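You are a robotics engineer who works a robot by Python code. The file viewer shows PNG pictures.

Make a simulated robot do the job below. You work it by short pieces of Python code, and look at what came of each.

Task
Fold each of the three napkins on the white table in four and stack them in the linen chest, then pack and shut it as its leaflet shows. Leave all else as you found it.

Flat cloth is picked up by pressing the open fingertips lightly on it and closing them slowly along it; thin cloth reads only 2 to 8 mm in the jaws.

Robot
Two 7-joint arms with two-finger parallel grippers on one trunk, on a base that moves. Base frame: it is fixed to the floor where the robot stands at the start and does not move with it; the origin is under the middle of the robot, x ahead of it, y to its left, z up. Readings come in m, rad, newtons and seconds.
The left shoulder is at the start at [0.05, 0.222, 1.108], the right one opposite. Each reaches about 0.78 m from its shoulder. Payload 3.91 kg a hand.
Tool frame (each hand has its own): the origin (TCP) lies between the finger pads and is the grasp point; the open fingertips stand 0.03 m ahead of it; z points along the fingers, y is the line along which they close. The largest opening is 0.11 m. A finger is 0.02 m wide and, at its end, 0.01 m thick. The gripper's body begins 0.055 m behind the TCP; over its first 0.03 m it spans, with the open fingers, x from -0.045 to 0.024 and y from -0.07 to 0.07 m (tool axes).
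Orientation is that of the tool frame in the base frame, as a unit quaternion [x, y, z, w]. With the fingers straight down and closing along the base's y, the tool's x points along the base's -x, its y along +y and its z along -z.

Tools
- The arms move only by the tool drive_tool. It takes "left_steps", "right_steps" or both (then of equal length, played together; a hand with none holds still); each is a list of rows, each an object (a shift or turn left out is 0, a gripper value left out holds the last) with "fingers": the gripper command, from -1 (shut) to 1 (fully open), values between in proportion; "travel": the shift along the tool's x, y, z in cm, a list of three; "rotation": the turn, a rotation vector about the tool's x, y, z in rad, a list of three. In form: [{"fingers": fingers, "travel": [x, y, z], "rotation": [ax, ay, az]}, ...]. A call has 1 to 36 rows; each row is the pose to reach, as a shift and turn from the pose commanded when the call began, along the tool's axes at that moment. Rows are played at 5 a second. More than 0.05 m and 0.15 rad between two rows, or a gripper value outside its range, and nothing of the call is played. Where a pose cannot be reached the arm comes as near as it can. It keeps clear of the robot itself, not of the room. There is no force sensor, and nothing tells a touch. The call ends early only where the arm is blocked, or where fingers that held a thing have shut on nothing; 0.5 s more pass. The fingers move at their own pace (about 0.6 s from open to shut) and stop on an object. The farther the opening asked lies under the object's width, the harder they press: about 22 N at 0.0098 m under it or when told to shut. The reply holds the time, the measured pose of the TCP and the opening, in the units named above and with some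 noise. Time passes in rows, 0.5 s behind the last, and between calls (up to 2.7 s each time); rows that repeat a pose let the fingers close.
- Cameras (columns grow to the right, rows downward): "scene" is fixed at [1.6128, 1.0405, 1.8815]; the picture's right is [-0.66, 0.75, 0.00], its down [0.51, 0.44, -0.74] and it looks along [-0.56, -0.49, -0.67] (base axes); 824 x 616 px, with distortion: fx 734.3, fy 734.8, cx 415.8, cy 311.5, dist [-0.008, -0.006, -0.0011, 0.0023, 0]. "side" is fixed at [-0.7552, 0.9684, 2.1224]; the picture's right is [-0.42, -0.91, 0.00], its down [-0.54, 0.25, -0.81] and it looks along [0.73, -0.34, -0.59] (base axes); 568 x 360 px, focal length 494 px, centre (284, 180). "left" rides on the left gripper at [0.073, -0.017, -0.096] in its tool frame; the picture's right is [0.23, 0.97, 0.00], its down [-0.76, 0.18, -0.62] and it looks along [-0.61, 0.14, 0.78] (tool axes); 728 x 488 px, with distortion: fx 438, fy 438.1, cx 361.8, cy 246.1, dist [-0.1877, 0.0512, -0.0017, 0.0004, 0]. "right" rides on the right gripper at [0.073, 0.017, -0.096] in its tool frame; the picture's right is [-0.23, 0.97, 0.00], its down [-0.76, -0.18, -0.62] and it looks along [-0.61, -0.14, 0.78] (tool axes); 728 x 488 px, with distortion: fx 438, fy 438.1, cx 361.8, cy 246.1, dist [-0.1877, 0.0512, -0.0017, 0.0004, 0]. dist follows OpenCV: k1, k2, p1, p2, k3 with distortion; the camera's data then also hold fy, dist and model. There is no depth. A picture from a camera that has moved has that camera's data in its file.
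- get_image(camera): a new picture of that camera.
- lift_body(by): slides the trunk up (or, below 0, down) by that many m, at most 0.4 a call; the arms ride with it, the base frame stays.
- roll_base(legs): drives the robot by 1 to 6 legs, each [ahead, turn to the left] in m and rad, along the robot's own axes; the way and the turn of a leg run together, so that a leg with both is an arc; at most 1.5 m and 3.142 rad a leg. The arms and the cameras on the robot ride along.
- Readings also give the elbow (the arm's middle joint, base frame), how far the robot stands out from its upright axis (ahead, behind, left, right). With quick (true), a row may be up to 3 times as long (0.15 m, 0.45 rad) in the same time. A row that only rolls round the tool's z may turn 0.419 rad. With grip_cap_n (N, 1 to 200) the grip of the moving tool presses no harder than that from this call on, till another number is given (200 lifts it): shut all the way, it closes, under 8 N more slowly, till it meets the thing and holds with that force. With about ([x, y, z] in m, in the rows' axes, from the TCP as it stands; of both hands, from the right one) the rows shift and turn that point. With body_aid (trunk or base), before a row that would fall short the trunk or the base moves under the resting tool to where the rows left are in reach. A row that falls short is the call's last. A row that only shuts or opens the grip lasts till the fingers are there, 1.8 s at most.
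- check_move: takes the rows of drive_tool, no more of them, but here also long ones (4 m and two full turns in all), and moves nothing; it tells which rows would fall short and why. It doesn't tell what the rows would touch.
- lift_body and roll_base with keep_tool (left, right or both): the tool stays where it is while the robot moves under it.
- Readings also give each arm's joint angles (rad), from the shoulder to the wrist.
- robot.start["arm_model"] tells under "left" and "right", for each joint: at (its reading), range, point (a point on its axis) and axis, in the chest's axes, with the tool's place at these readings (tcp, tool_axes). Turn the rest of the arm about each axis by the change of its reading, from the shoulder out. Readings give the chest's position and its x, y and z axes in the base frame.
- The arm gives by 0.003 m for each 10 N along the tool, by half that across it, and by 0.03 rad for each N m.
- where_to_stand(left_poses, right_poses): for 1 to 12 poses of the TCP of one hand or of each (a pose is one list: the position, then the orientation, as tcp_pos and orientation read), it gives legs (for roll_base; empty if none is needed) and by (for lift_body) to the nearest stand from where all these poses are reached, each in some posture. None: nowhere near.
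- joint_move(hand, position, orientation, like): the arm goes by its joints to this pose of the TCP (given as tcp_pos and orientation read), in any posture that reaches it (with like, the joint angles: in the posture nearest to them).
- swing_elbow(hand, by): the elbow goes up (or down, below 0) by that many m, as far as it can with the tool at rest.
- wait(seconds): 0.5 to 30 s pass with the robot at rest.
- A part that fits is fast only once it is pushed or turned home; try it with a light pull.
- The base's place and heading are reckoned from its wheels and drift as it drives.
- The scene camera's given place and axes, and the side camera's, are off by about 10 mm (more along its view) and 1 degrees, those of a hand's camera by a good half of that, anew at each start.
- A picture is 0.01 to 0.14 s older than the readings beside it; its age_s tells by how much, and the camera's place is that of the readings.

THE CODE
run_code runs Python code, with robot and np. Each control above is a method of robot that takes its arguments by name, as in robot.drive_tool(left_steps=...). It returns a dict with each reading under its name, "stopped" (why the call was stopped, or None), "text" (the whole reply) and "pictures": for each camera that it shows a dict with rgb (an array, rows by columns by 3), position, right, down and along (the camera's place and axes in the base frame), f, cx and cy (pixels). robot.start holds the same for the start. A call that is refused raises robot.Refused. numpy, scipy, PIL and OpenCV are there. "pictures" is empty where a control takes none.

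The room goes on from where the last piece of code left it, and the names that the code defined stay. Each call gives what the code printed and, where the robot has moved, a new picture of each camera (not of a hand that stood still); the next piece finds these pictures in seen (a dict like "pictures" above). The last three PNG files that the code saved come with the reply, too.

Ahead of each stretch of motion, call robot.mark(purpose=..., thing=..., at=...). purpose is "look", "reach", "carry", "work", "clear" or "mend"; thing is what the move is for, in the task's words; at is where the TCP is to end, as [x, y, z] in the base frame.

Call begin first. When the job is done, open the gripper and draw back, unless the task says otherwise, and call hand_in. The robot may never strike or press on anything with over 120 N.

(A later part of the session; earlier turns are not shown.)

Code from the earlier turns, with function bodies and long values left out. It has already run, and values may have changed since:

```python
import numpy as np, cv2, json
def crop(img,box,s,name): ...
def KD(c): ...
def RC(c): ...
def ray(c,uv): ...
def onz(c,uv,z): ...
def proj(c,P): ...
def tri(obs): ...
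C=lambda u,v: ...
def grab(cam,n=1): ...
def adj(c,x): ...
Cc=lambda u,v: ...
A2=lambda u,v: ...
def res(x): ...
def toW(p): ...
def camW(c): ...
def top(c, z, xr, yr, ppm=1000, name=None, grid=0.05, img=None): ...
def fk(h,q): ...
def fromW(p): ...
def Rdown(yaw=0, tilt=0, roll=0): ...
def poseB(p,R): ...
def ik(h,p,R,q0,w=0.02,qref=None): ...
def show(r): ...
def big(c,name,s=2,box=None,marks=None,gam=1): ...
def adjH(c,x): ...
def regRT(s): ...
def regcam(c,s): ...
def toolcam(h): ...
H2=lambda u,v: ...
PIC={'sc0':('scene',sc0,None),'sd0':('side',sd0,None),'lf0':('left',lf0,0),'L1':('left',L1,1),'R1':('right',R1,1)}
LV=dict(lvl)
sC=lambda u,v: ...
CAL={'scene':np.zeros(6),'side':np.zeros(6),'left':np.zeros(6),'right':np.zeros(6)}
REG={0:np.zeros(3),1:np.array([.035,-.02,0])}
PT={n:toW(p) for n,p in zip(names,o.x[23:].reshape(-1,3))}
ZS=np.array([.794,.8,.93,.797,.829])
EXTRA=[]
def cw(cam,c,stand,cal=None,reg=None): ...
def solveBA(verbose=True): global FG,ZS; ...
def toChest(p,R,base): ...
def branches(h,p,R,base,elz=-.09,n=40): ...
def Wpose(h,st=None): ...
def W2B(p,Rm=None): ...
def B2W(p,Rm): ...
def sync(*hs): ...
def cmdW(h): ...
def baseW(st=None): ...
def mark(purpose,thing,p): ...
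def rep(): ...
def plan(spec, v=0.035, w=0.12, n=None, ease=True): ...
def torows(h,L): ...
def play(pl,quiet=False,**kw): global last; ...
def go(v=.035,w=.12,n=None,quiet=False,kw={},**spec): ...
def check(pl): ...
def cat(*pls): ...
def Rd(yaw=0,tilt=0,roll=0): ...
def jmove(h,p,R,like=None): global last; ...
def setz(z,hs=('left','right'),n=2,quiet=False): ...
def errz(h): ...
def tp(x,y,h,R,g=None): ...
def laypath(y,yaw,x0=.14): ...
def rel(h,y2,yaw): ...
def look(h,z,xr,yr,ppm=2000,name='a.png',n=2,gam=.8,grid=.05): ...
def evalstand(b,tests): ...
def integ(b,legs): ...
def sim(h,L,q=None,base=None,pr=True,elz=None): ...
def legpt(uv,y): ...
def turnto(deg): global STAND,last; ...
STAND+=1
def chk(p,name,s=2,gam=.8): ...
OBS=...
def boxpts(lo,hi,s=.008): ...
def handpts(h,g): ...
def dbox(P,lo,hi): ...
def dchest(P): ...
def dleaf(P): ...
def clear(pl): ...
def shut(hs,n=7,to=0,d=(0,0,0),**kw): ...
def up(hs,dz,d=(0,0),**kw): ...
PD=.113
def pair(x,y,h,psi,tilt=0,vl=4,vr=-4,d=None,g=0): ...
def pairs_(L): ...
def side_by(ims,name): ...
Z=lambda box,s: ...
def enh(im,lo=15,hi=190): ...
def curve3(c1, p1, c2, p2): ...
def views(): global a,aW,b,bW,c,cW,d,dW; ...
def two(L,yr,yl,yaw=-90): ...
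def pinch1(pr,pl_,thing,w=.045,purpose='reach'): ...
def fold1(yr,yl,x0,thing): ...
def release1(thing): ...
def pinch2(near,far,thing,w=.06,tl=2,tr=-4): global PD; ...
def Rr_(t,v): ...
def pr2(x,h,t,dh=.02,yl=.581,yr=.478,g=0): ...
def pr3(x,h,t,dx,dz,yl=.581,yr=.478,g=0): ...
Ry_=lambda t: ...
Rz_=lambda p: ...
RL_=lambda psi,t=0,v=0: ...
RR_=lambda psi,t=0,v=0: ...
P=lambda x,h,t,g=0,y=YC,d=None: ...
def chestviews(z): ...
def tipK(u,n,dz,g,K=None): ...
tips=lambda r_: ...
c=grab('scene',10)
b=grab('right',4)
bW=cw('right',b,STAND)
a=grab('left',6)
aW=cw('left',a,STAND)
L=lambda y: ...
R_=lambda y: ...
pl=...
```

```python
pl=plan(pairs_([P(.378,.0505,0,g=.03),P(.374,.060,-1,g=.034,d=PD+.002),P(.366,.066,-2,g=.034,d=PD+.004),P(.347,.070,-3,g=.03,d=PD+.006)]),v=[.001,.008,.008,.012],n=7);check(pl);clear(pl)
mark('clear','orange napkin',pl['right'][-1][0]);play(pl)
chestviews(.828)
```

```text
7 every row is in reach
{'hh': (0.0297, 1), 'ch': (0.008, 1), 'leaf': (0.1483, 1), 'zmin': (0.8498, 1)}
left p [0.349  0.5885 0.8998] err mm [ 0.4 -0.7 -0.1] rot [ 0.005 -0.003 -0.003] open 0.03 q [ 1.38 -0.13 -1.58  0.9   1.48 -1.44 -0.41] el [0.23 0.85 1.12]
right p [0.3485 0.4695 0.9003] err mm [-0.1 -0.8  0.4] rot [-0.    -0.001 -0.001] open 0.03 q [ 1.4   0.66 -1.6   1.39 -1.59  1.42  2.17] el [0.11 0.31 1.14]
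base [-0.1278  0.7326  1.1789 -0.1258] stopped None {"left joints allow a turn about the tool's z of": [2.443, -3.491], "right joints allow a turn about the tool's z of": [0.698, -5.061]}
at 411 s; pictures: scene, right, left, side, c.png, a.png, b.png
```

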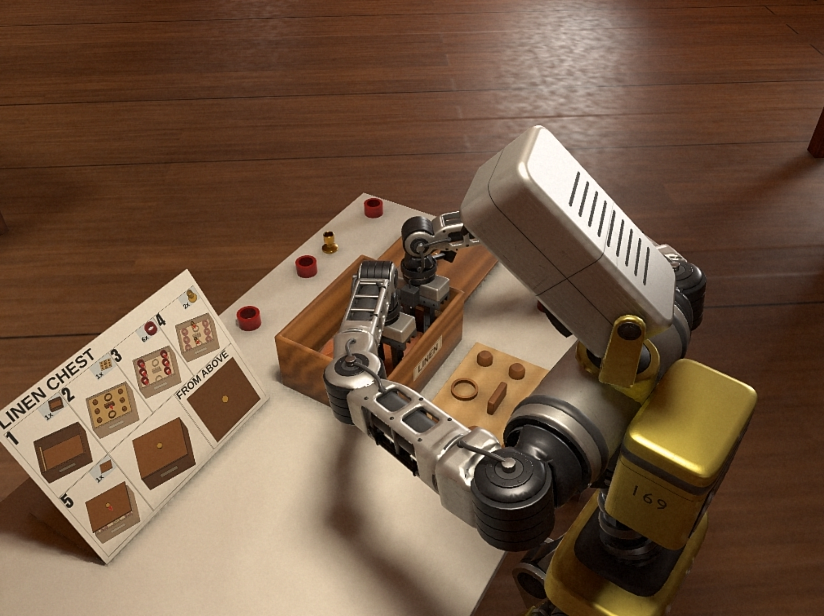

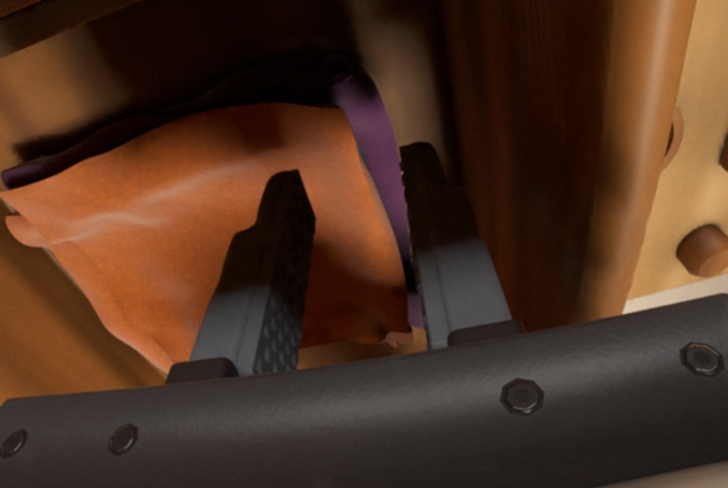

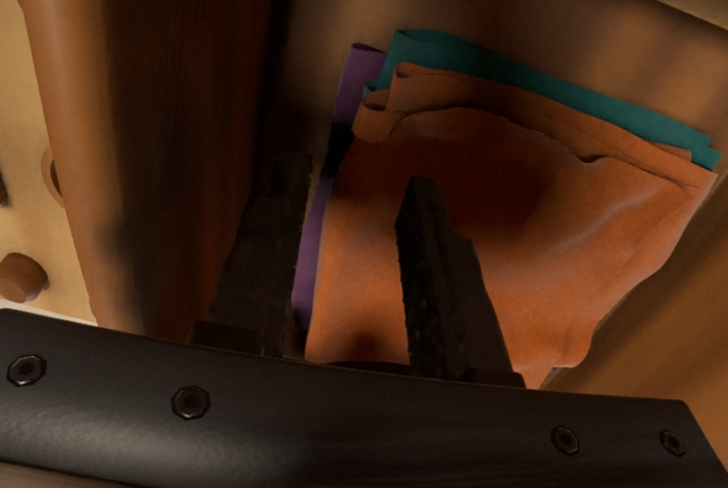

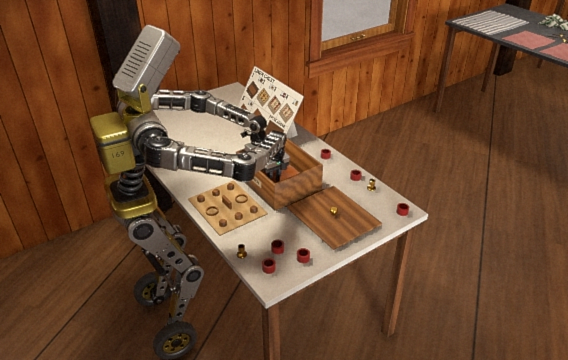

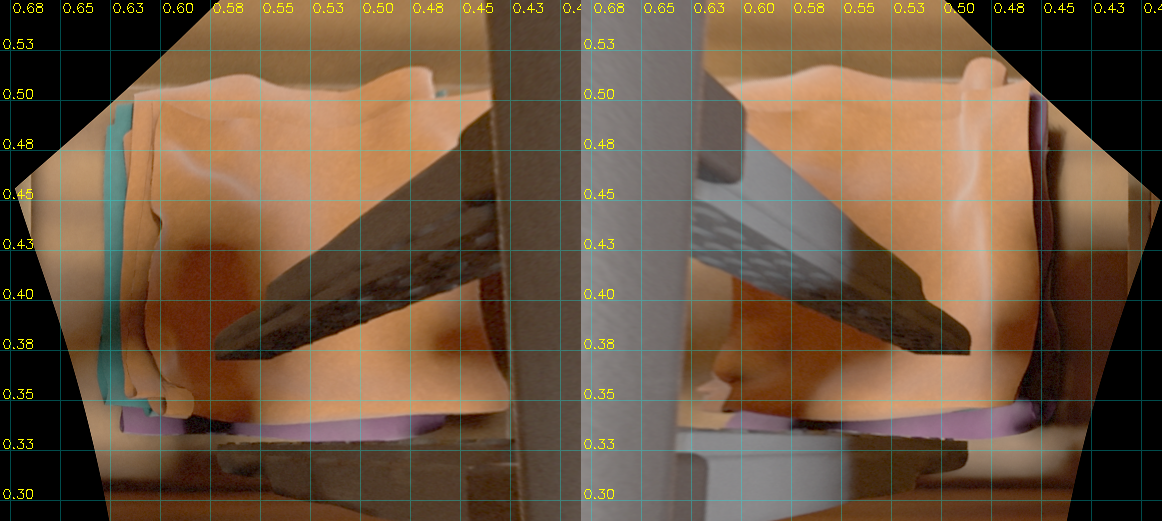

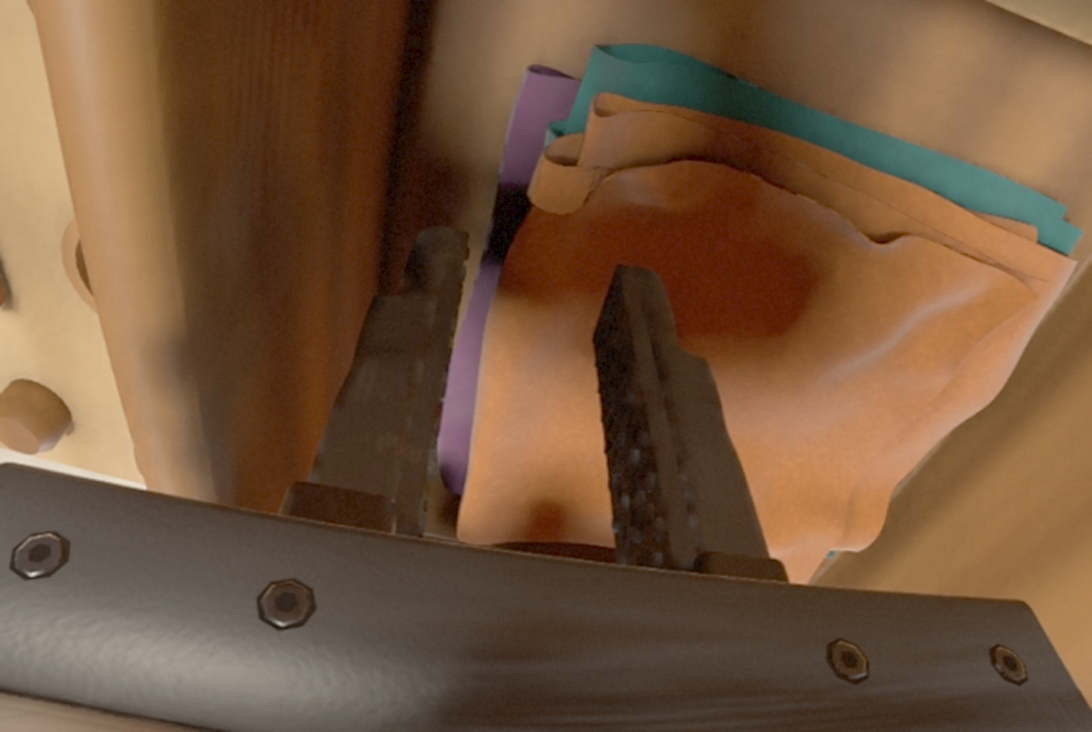

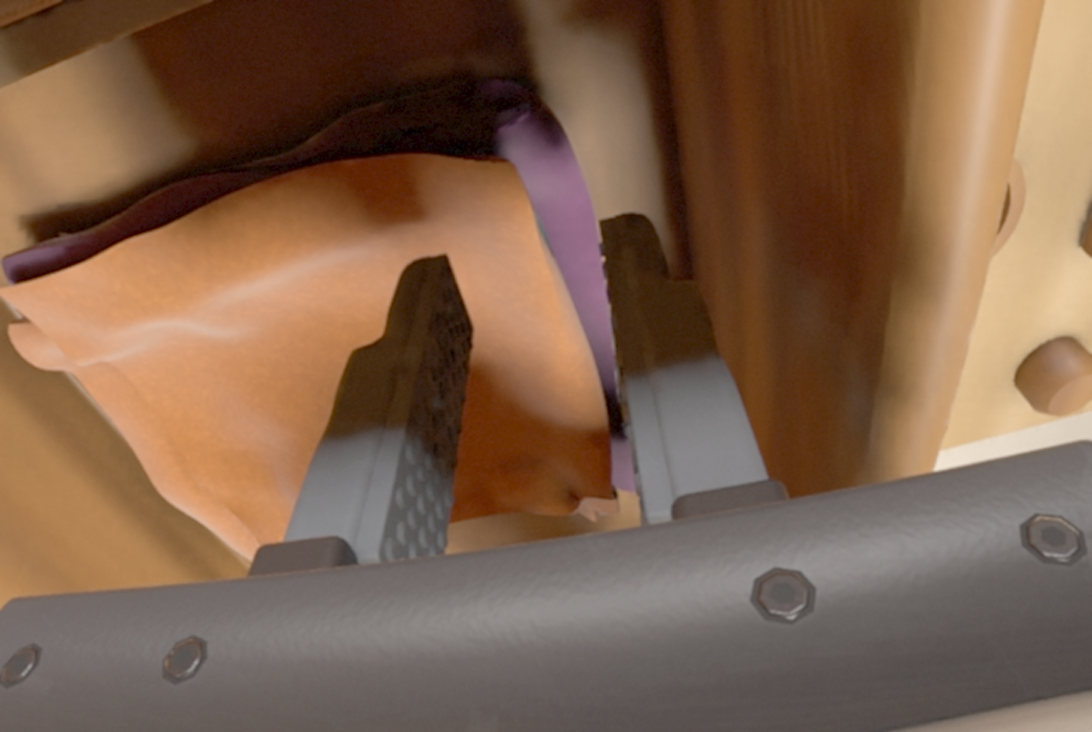

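```python
print('dbl corner',tri([(aW,(306,361)),(bW,(343,107))]))
print('flange',tri([(aW,(368,143)),(bW,(395,345))]))
print('far hump -y',tri([(aW,(584,362)),(bW,(8,222))]))
print('far hump mid',tri([(aW,(661,270)),(bW,(108,331))]))
print('far -y corner',tri([(aW,(540,388)),(bW,(1,193))]))
# epipolar profile of the first-fold edge
for uv in [(260,102),(200,112),(120,140)]:
    print(uv,[onz(bW,[uv],z)[0].round(3) for z in (.83,.845)],[proj(aW,onz(bW,[uv],z))[0].round(0) for z in (.83,.84,.85)])
big(a,'a.png',3,(280,300,600,410),gam=.5)
```

```text
dbl corner (array([0.3454, 0.4556, 0.8486]), [0.0002, 0.0002])
flange (array([0.3502, 0.5921, 0.8474]), [0.0028, 0.0028])
far hump -y (array([0.5191, 0.4716, 0.8274]), [0.0006, 0.0006])
far hump mid (array([0.5149, 0.5554, 0.8292]), [0.001, 0.001])
far -y corner (array([0.4953, 0.452 , 0.839 ]), [0.0005, 0.0005])
(260, 102) [array([0.376, 0.453, 0.83 ]), array([0.372, 0.448, 0.845])] [array([361., 347.]), array([354., 363.]), array([347., 380.])]
(200, 112) [array([0.4 , 0.45, 0.83]), array([0.393, 0.445, 0.845])] [array([397., 356.]), array([389., 372.]), array([380., 388.])]
(120, 140) [array([0.436, 0.451, 0.83 ]), array([0.426, 0.446, 0.845])] [array([453., 365.]), array([443., 380.]), array([432., 396.])]
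at 411 s; pictures: a.png
```

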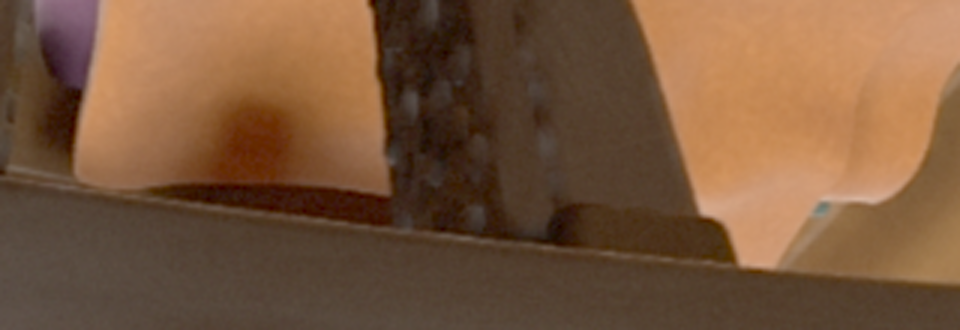

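```python
Lw=[tp(.352,.605,.13,Rd(-90,-2),.03),tp(.345,.68,.19,Rd(-90,0),.05),tp(.335,.74,.21,Rd(-90,0),.09)]
Rw=[tp(.368,.468,.072,RR_(-90,0,2),.044),tp(.378,.465,.058,RR_(-90,0,11),.05),tp(.379,.464,.030,RR_(-90,0,13),.052)]
pl=plan(dict(left=Lw,right=Rw),v=[.025,.03,.022]);check(pl);clear(pl)
print(np.round(RR_(-90,0,13),2),np.round(cmdW('right')[1],2))
```

```text
10 every row is in reach
{'hh': (0.0334, 2), 'ch': (0.0083, 6), 'leaf': (0.1807, 9), 'zmin': (0.8278, 9)}
[[ 0.   -1.    0.  ]
 [-0.97 -0.   -0.22]
 [ 0.22  0.   -0.97]] [[-0.   -1.   -0.05]
 [-1.   -0.    0.07]
 [-0.07  0.05 -1.  ]]
at 411 s; pictures: scene, side
```

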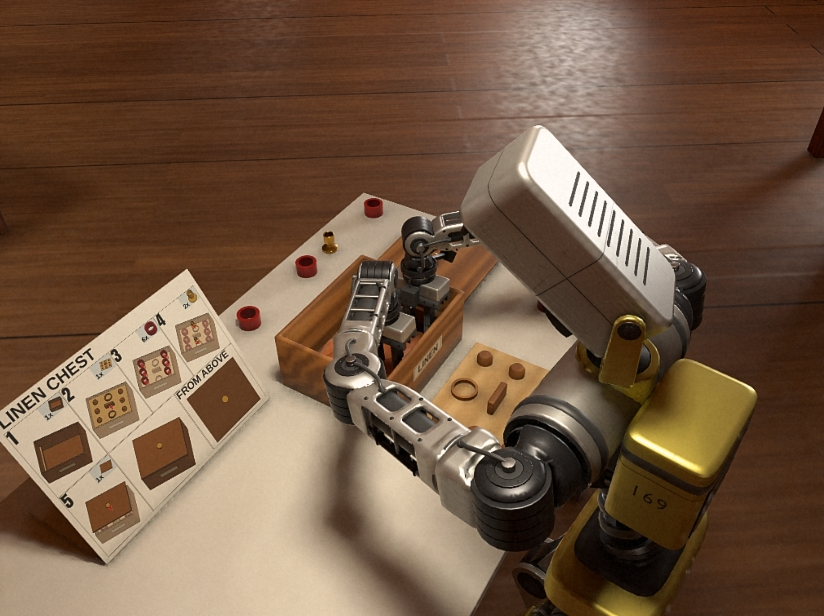

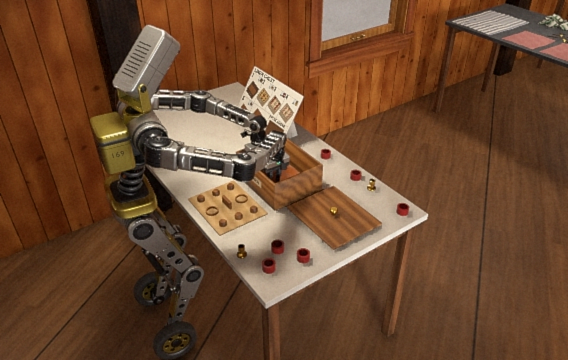

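```python
mark('work','orange napkin',pl['right'][-1][0]);play(pl)
pl=plan(dict(right=[tp(.379,.465,.075,RR_(-90,0,11),.052)]),v=.02);mark('clear','orange napkin',pl['right'][-1][0]);play(pl)
chestviews(.828)
```

```text
left p [0.3345 0.74   1.0405] err mm [-0.5  0.   0.5] rot [-0.002 -0.004  0.001] open 0.0903 q [ 1.62  0.41 -1.47  1.59  1.62 -1.69 -0.26] el [0.24 1.01 1.2 ]
right p [0.379  0.4699 0.8595] err mm [-0.  -0.9  0.3] rot [ 0.001  0.001 -0.002] open 0.0507 q [ 1.39  0.45 -1.73  1.21 -1.82  1.43  2.26] el [0.15 0.36 1.13]
base [-0.1279  0.7326  1.1788 -0.1258] stopped None {"left joints allow a turn about the tool's z of": [2.618, -3.316], "right joints allow a turn about the tool's z of": [0.698, -5.236]}
left p [0.3347 0.7395 1.0403] err mm [-0.3 -0.5  0.3] rot [-0.    -0.004  0.003] open 0.0903 q [ 1.62  0.41 -1.47  1.59  1.62 -1.69 -0.26] el [0.24 1.01 1.2 ]
right p [0.3786 0.4697 0.9047] err mm [-0.4 -1.   0.3] rot [ 0.    -0.003 -0.002] open 0.0507 q [ 1.46  0.5  -1.68  1.28 -1.77  1.5   2.26] el [0.14 0.35 1.15]
base [-0.1279  0.7326  1.1788 -0.1258] stopped None {"right joints allow a turn about the tool's z of": [0.698, -5.236]}
at 415 s; pictures: scene, right, left, side, c.png, a.png, b.png
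```

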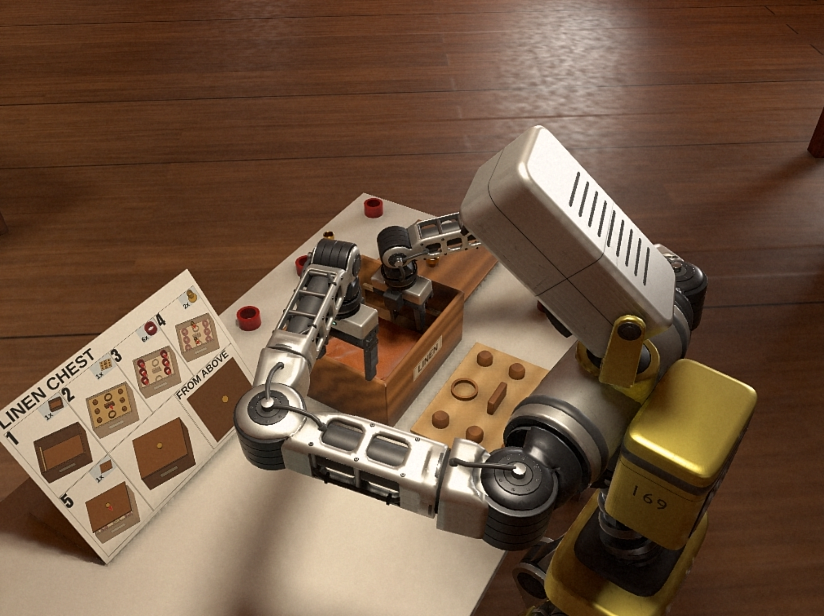

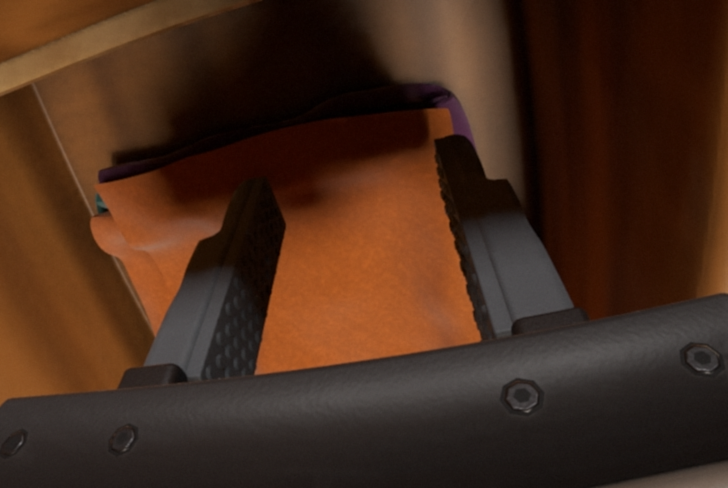

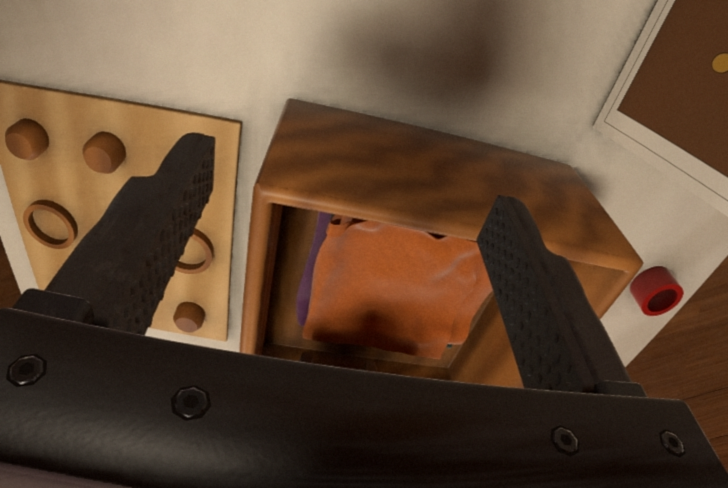

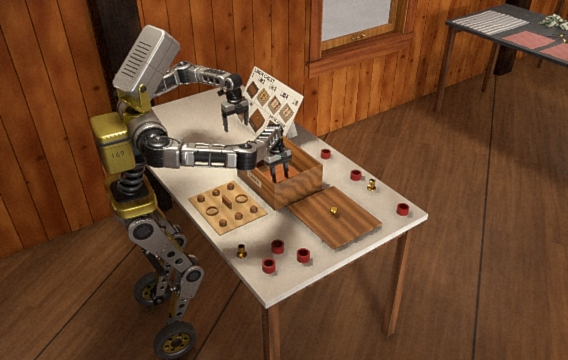

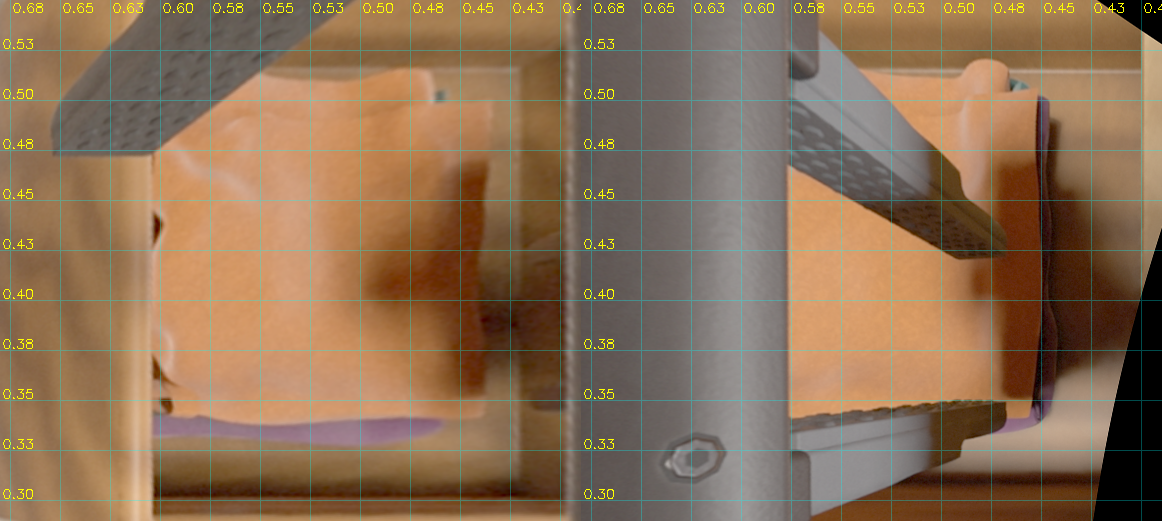

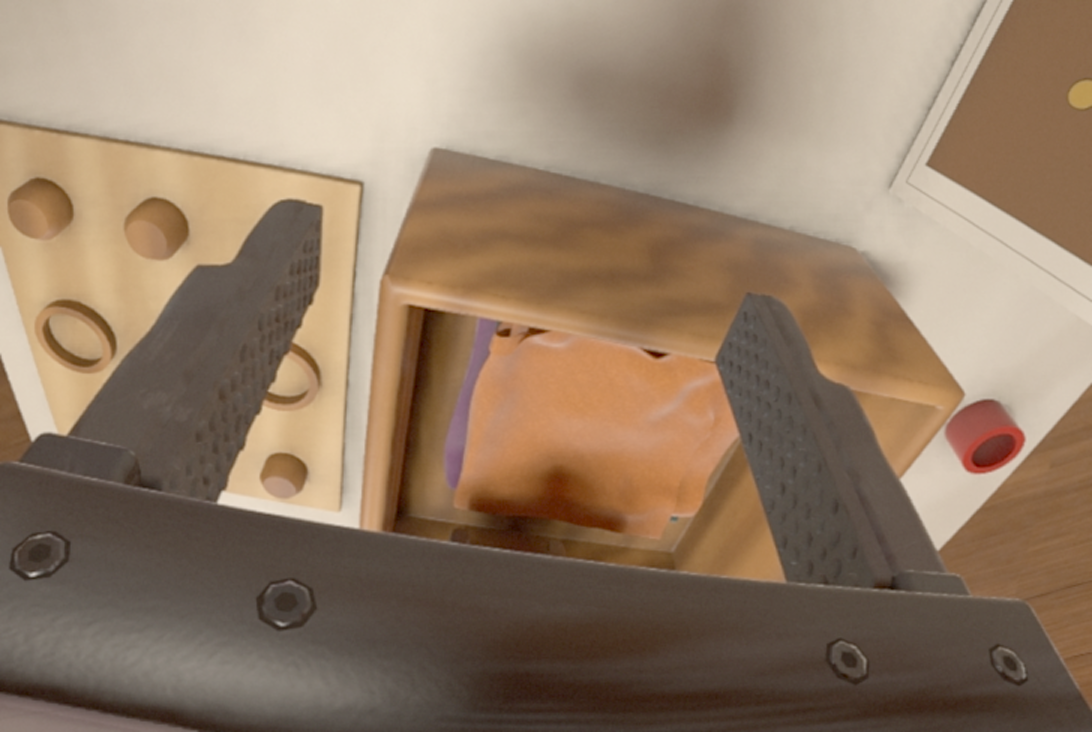

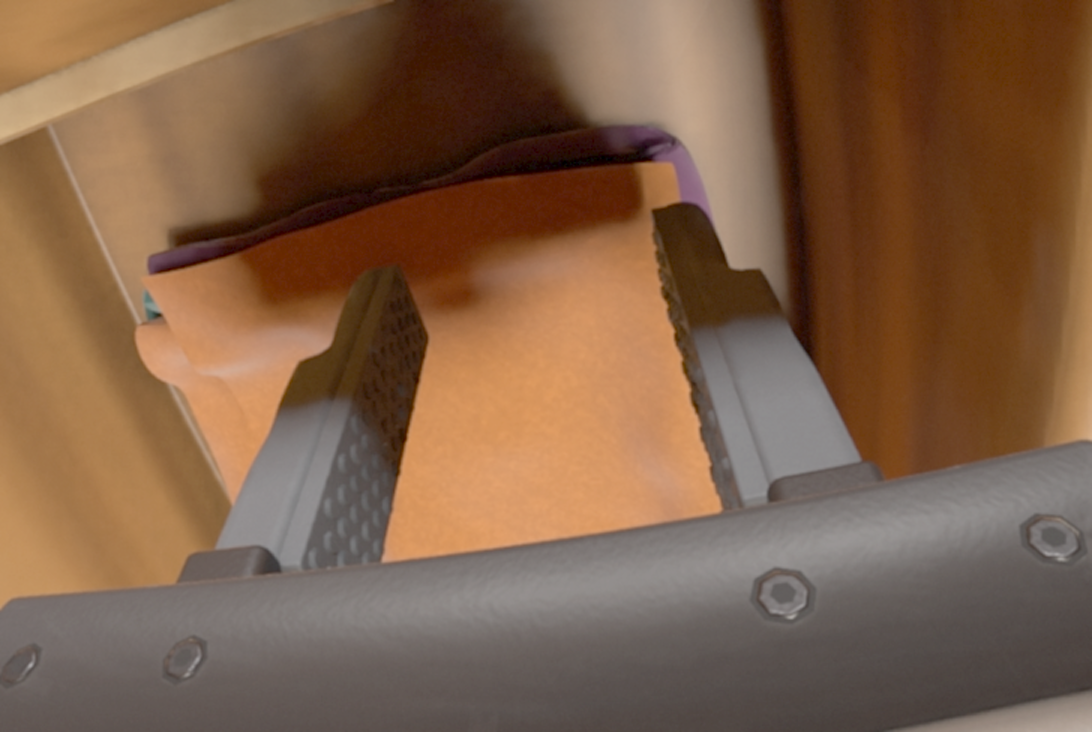

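```python
print('dbl corner',tri([(aW,(303,334)),(bW,(450,108))]))
PIC['L10']=('left',a,STAND)
print(STAND,{k:np.round(v,4) for k,v in REG.items()});print({k:np.round(v,4) for k,v in PT.items()});print(LV);print({k:(v[0],v[2]) for k,v in PIC.items()});print(len(OBS),EXTRA,ZS)
chk('L10','a.png');chk('L9','b.png')
```

```text
dbl corner (array([0.3415, 0.4549, 0.8362]), [0.0002, 0.0002])
10 {0: array([0., 0., 0.]), 1: array([ 0.0323, -0.0227, -0.0049]), 2: array([ 0.032 , -0.0217, -0.0066]), 3: array([ 0.0356, -0.0188, -0.0117]), 4: array([ 0.0355, -0.0193, -0.0134]), 5: array([ 0.0354, -0.0211, -0.0134]), 6: array([ 0.0354, -0.0211, -0.0134]), 7: array([ 0.0354, -0.0211, -0.0134]), 8: array([ 0.0354, -0.0211, -0.0134]), 9: array([ 0.0354, -0.0211, -0.0134]), 10: array([ 0.0354, -0.0211, -0.0134])}
{'tblNL': array([-0.002 ,  0.0017,  0.7985]), 'tblNR': array([0.7957, 0.0044, 0.7986]), 'trayNL': array([0.0313, 0.3803, 0.8031]), 'trayFL': array([0.0316, 0.657 , 0.8028]), 'trayFR': array([0.2579, 0.6571, 0.8028]), 'trayNR': array([0.2588, 0.3797, 0.8028]), 'chFL': array([0.2911, 0.6832, 0.9325]), 'chNL': array([0.2928, 0.3838, 0.9324]), 'chNR': array([0.5412, 0.387 , 0.9325]), 'chFR': array([0.541 , 0.6822, 0.9326]), 'purNL': array([0.0452, 0.7452, 0.8014]), 'purFR': array([0.3756, 1.0902, 0.801 ]), 'tealNR': array([0.3732, 1.1155, 0.801 ]), 'r1': array([0.2264, 0.0975, 0.8308]), 'r2': array([0.0953, 0.1291, 0.831 ]), 'r3': array([0.1752, 0.192 , 0.831 ]), 'r4': array([0.7175, 0.0752, 0.8311]), 'r5': array([0.7187, 0.3639, 0.8311]), 'r6': array([0.717 , 0.5744, 0.8311]), 'leafTR': array([0.6885, 0.7251, 1.0648]), 'lidNL': array([0.3372, 0.061 , 0.8145]), 'chFLb': array([0.2919, 0.6833, 0.7988]), 'chNLb': array([0.2922, 0.385 , 0.7988]), 'tFL': array([0.0483, 1.4777, 0.801 ]),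 'tFR': array([0.3869, 1.4575, 0.801 ]), 'flBR': array([0.5313, 0.3949, 0.8088]), 'knob': array([0.475 , 0.1898, 0.8255]), 'ldR': array([0.536 , 0.3916, 0.862 ]), 'lidBR': array([0.5885, 0.0608, 0.8163]), 'purNR': array([0.3846, 0.7489, 0.801 ]), 'chFRb': array([0.5447, 0.6835, 0.7988]), 'sA': array([0.1814, 0.7477, 0.8012]), 'sB': array([0.1875, 0.7436, 0.7967]), 'sC': array([0.3443, 0.7411, 0.7997])}
{'tblNL': 0, 'tblNR': 0, 'trayNL': 1, 'trayFL': 1, 'trayFR': 1, 'trayNR': 1, 'chFL': 2, 'chNL': 2, 'chNR': 2, 'chFR': 2, 'purNL': 3, 'purFR': 3, 'tealNR': 3, 'r1': 4, 'r2': 4, 'r3': 4, 'r4': 4, 'r5': 4, 'r6': 4, 'tFL': 3, 'tFR': 3, 'chFLb': 0, 'chNLb': 0, 'purNR': 3, 'chFRb': 0}
{'sc0': ('scene', None), 'sd0': ('side', None), 'lf0': ('left', 0), 'L1': ('left', 1), 'R1': ('right', 1), 'L2': ('left', 2), 'R2': ('right', 2), 'R3': ('right', 2), 'L3': ('left', 2), 'L4': ('left', 3), 'R4': ('right', 3), 'R5': ('right', 4), 'L5': ('left', 4), 'L6': ('left', 5), 'R6': ('right', 5), 'L9': ('left', 10), 'L10': ('left', 10)}
113 [<function <lambda> at 0x7f486e00f920>, <function <lambda> at 0x7f486e00fce0>] [0.7987 0.8029 0.9325 0.801  0.831 ]
L10 {'trayNL': (94, 613), 'trayFR': (484, 247), 'trayNR': (458, 682), 'chFL': (510, 374), 'chFR': (1290, 532), 'r6': (1327, 605), 'chFLb': (578, 198), 'chNLb': (515, 681), 'flBR': (900, 737), 'purNR': (858, 88), 'chFRb': (1149, 333), 'sC': (745, 81)}
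L9 {'tblNL': (223, 735), 'tblNR': (962, 755), 'trayNL': (176, 460), 'trayFL': (92, 34), 'trayFR': (564, 97), 'trayNR': (513, 492), 'chFL': (656, 172), 'chNL': (561, 648), 'chNR': (938, 660), 'chFR': (1194, 288), 'r1': (453, 731), 'r2': (301, 703), 'r3': (392, 669), 'r4': (936, 751), 'r5': (1079, 579), 'r6': (1227, 384), 'lidNL': (571, 740), 'chFLb': (642, 55), 'chNLb': (562, 487), 'flBR': (885, 517), 'knob': (745, 683), 'ldR': (907, 575), 'lidBR': (816, 746), 'chFRb': (1082, 159)}
at 415 s; pictures: a.png, b.png
```

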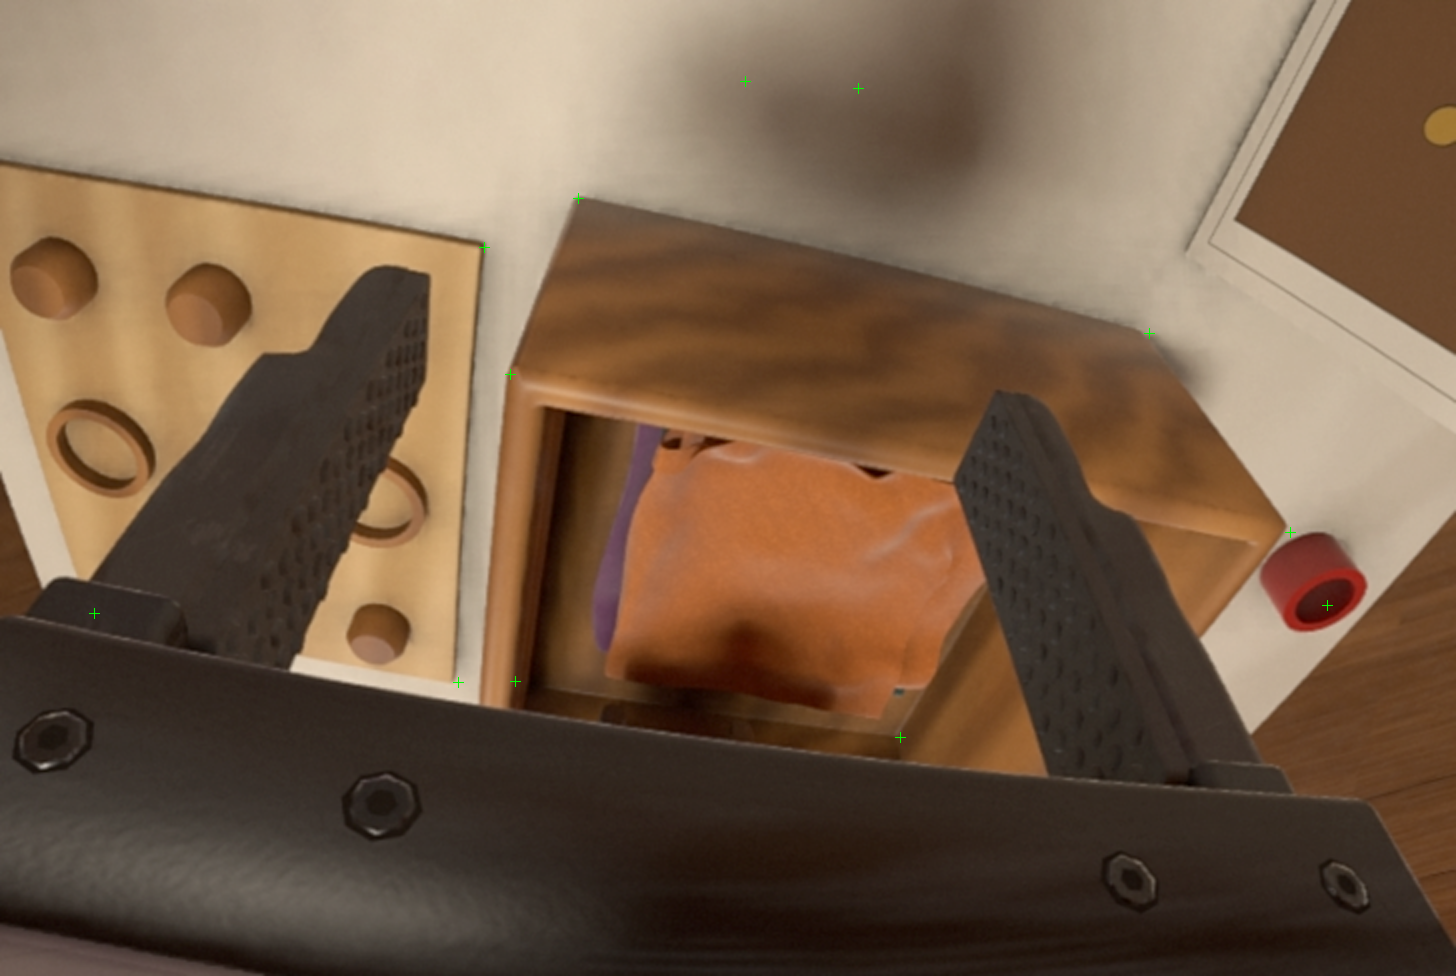

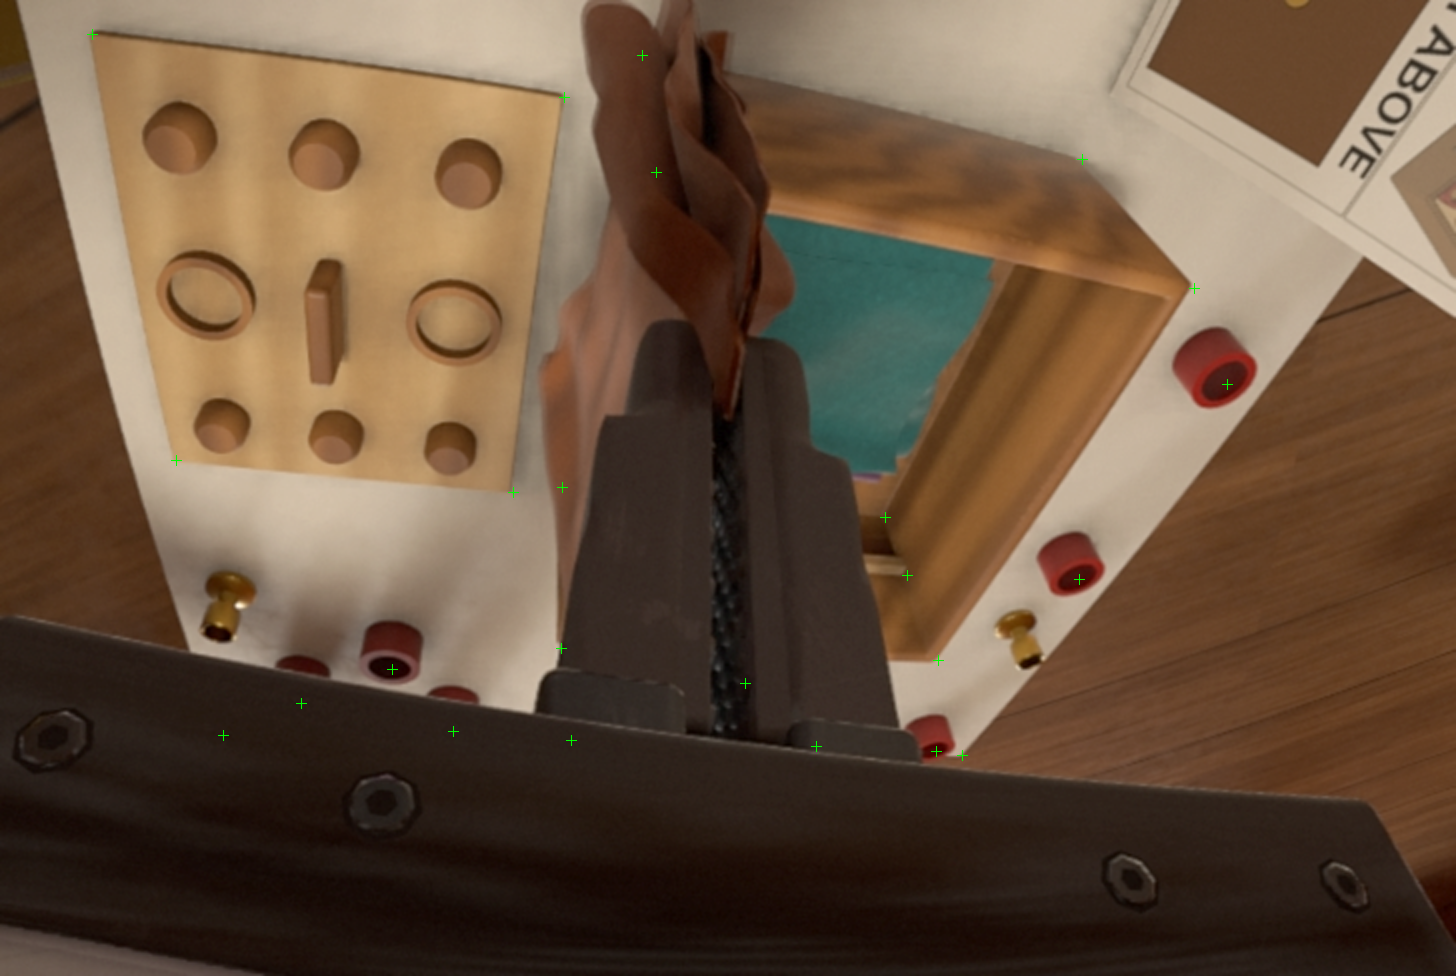

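```python
h2=lambda u,v:((u+.5)/2-.5,(v+.5)/2-.5)
OBS+=[('L10','trayFR',h2(484,246),1.),('L10','trayNR',h2(455,681),1.),('L10','chFL',h2(511,373),1.5),('L10','chFR',h2(1287,526),1.5),('L10','r6',h2(1326,599),1.),('L10','chFLb',h2(579,197),1.5),
('L9','trayFL',h2(90,35),1.),('L9','trayFR',h2(562,96),1.),('L9','trayNR',h2(512,492),1.),('L9','trayNL',h2(174,461),1.),('L9','chFR',h2(1192,286),1.5),('L9','chNR',h2(936,660),1.5),('L9','r3',h2(392,667),1.),('L9','r5',h2(1078,578),1.),('L9','r6',h2(1225,382),1.)]
solveBA(False);print(REG[10],CAL,ZS)
aW=cw('left',a,STAND);W9=cw(*PIC['L9'])
print(tri([(W9,h2(172,152)),(cw(*PIC['sc0']),(509,452))]))
big(PIC['L9'][1],'a.png',5,(30,0,300,260),gam=.9)
big(PIC['R5'][1],'b.png',2,gam=.9);big(PIC['R6'][1],'c.png',2,gam=.9)
```

```text
[ 0.0355 -0.0212 -0.0145] {'scene': array([-0.0017, -0.0056, -0.0107, -0.0111,  0.0039,  0.0024]), 'side': array([ 0.0007, -0.    ,  0.001 ,  0.0033,  0.0081,  0.0057]), 'left': array([ 0.0001, -0.0016,  0.0049,  0.0012, -0.0076, -0.0015]), 'right': array([ 0.0028,  0.0009,  0.009 , -0.0076,  0.0002, -0.0019])} [0.7989 0.8031 0.9325 0.8011 0.8308]
(array([0.0707, 0.6121, 0.8146]), [0.005, 0.005])
at 415 s; pictures: a.png, b.png, c.png
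```

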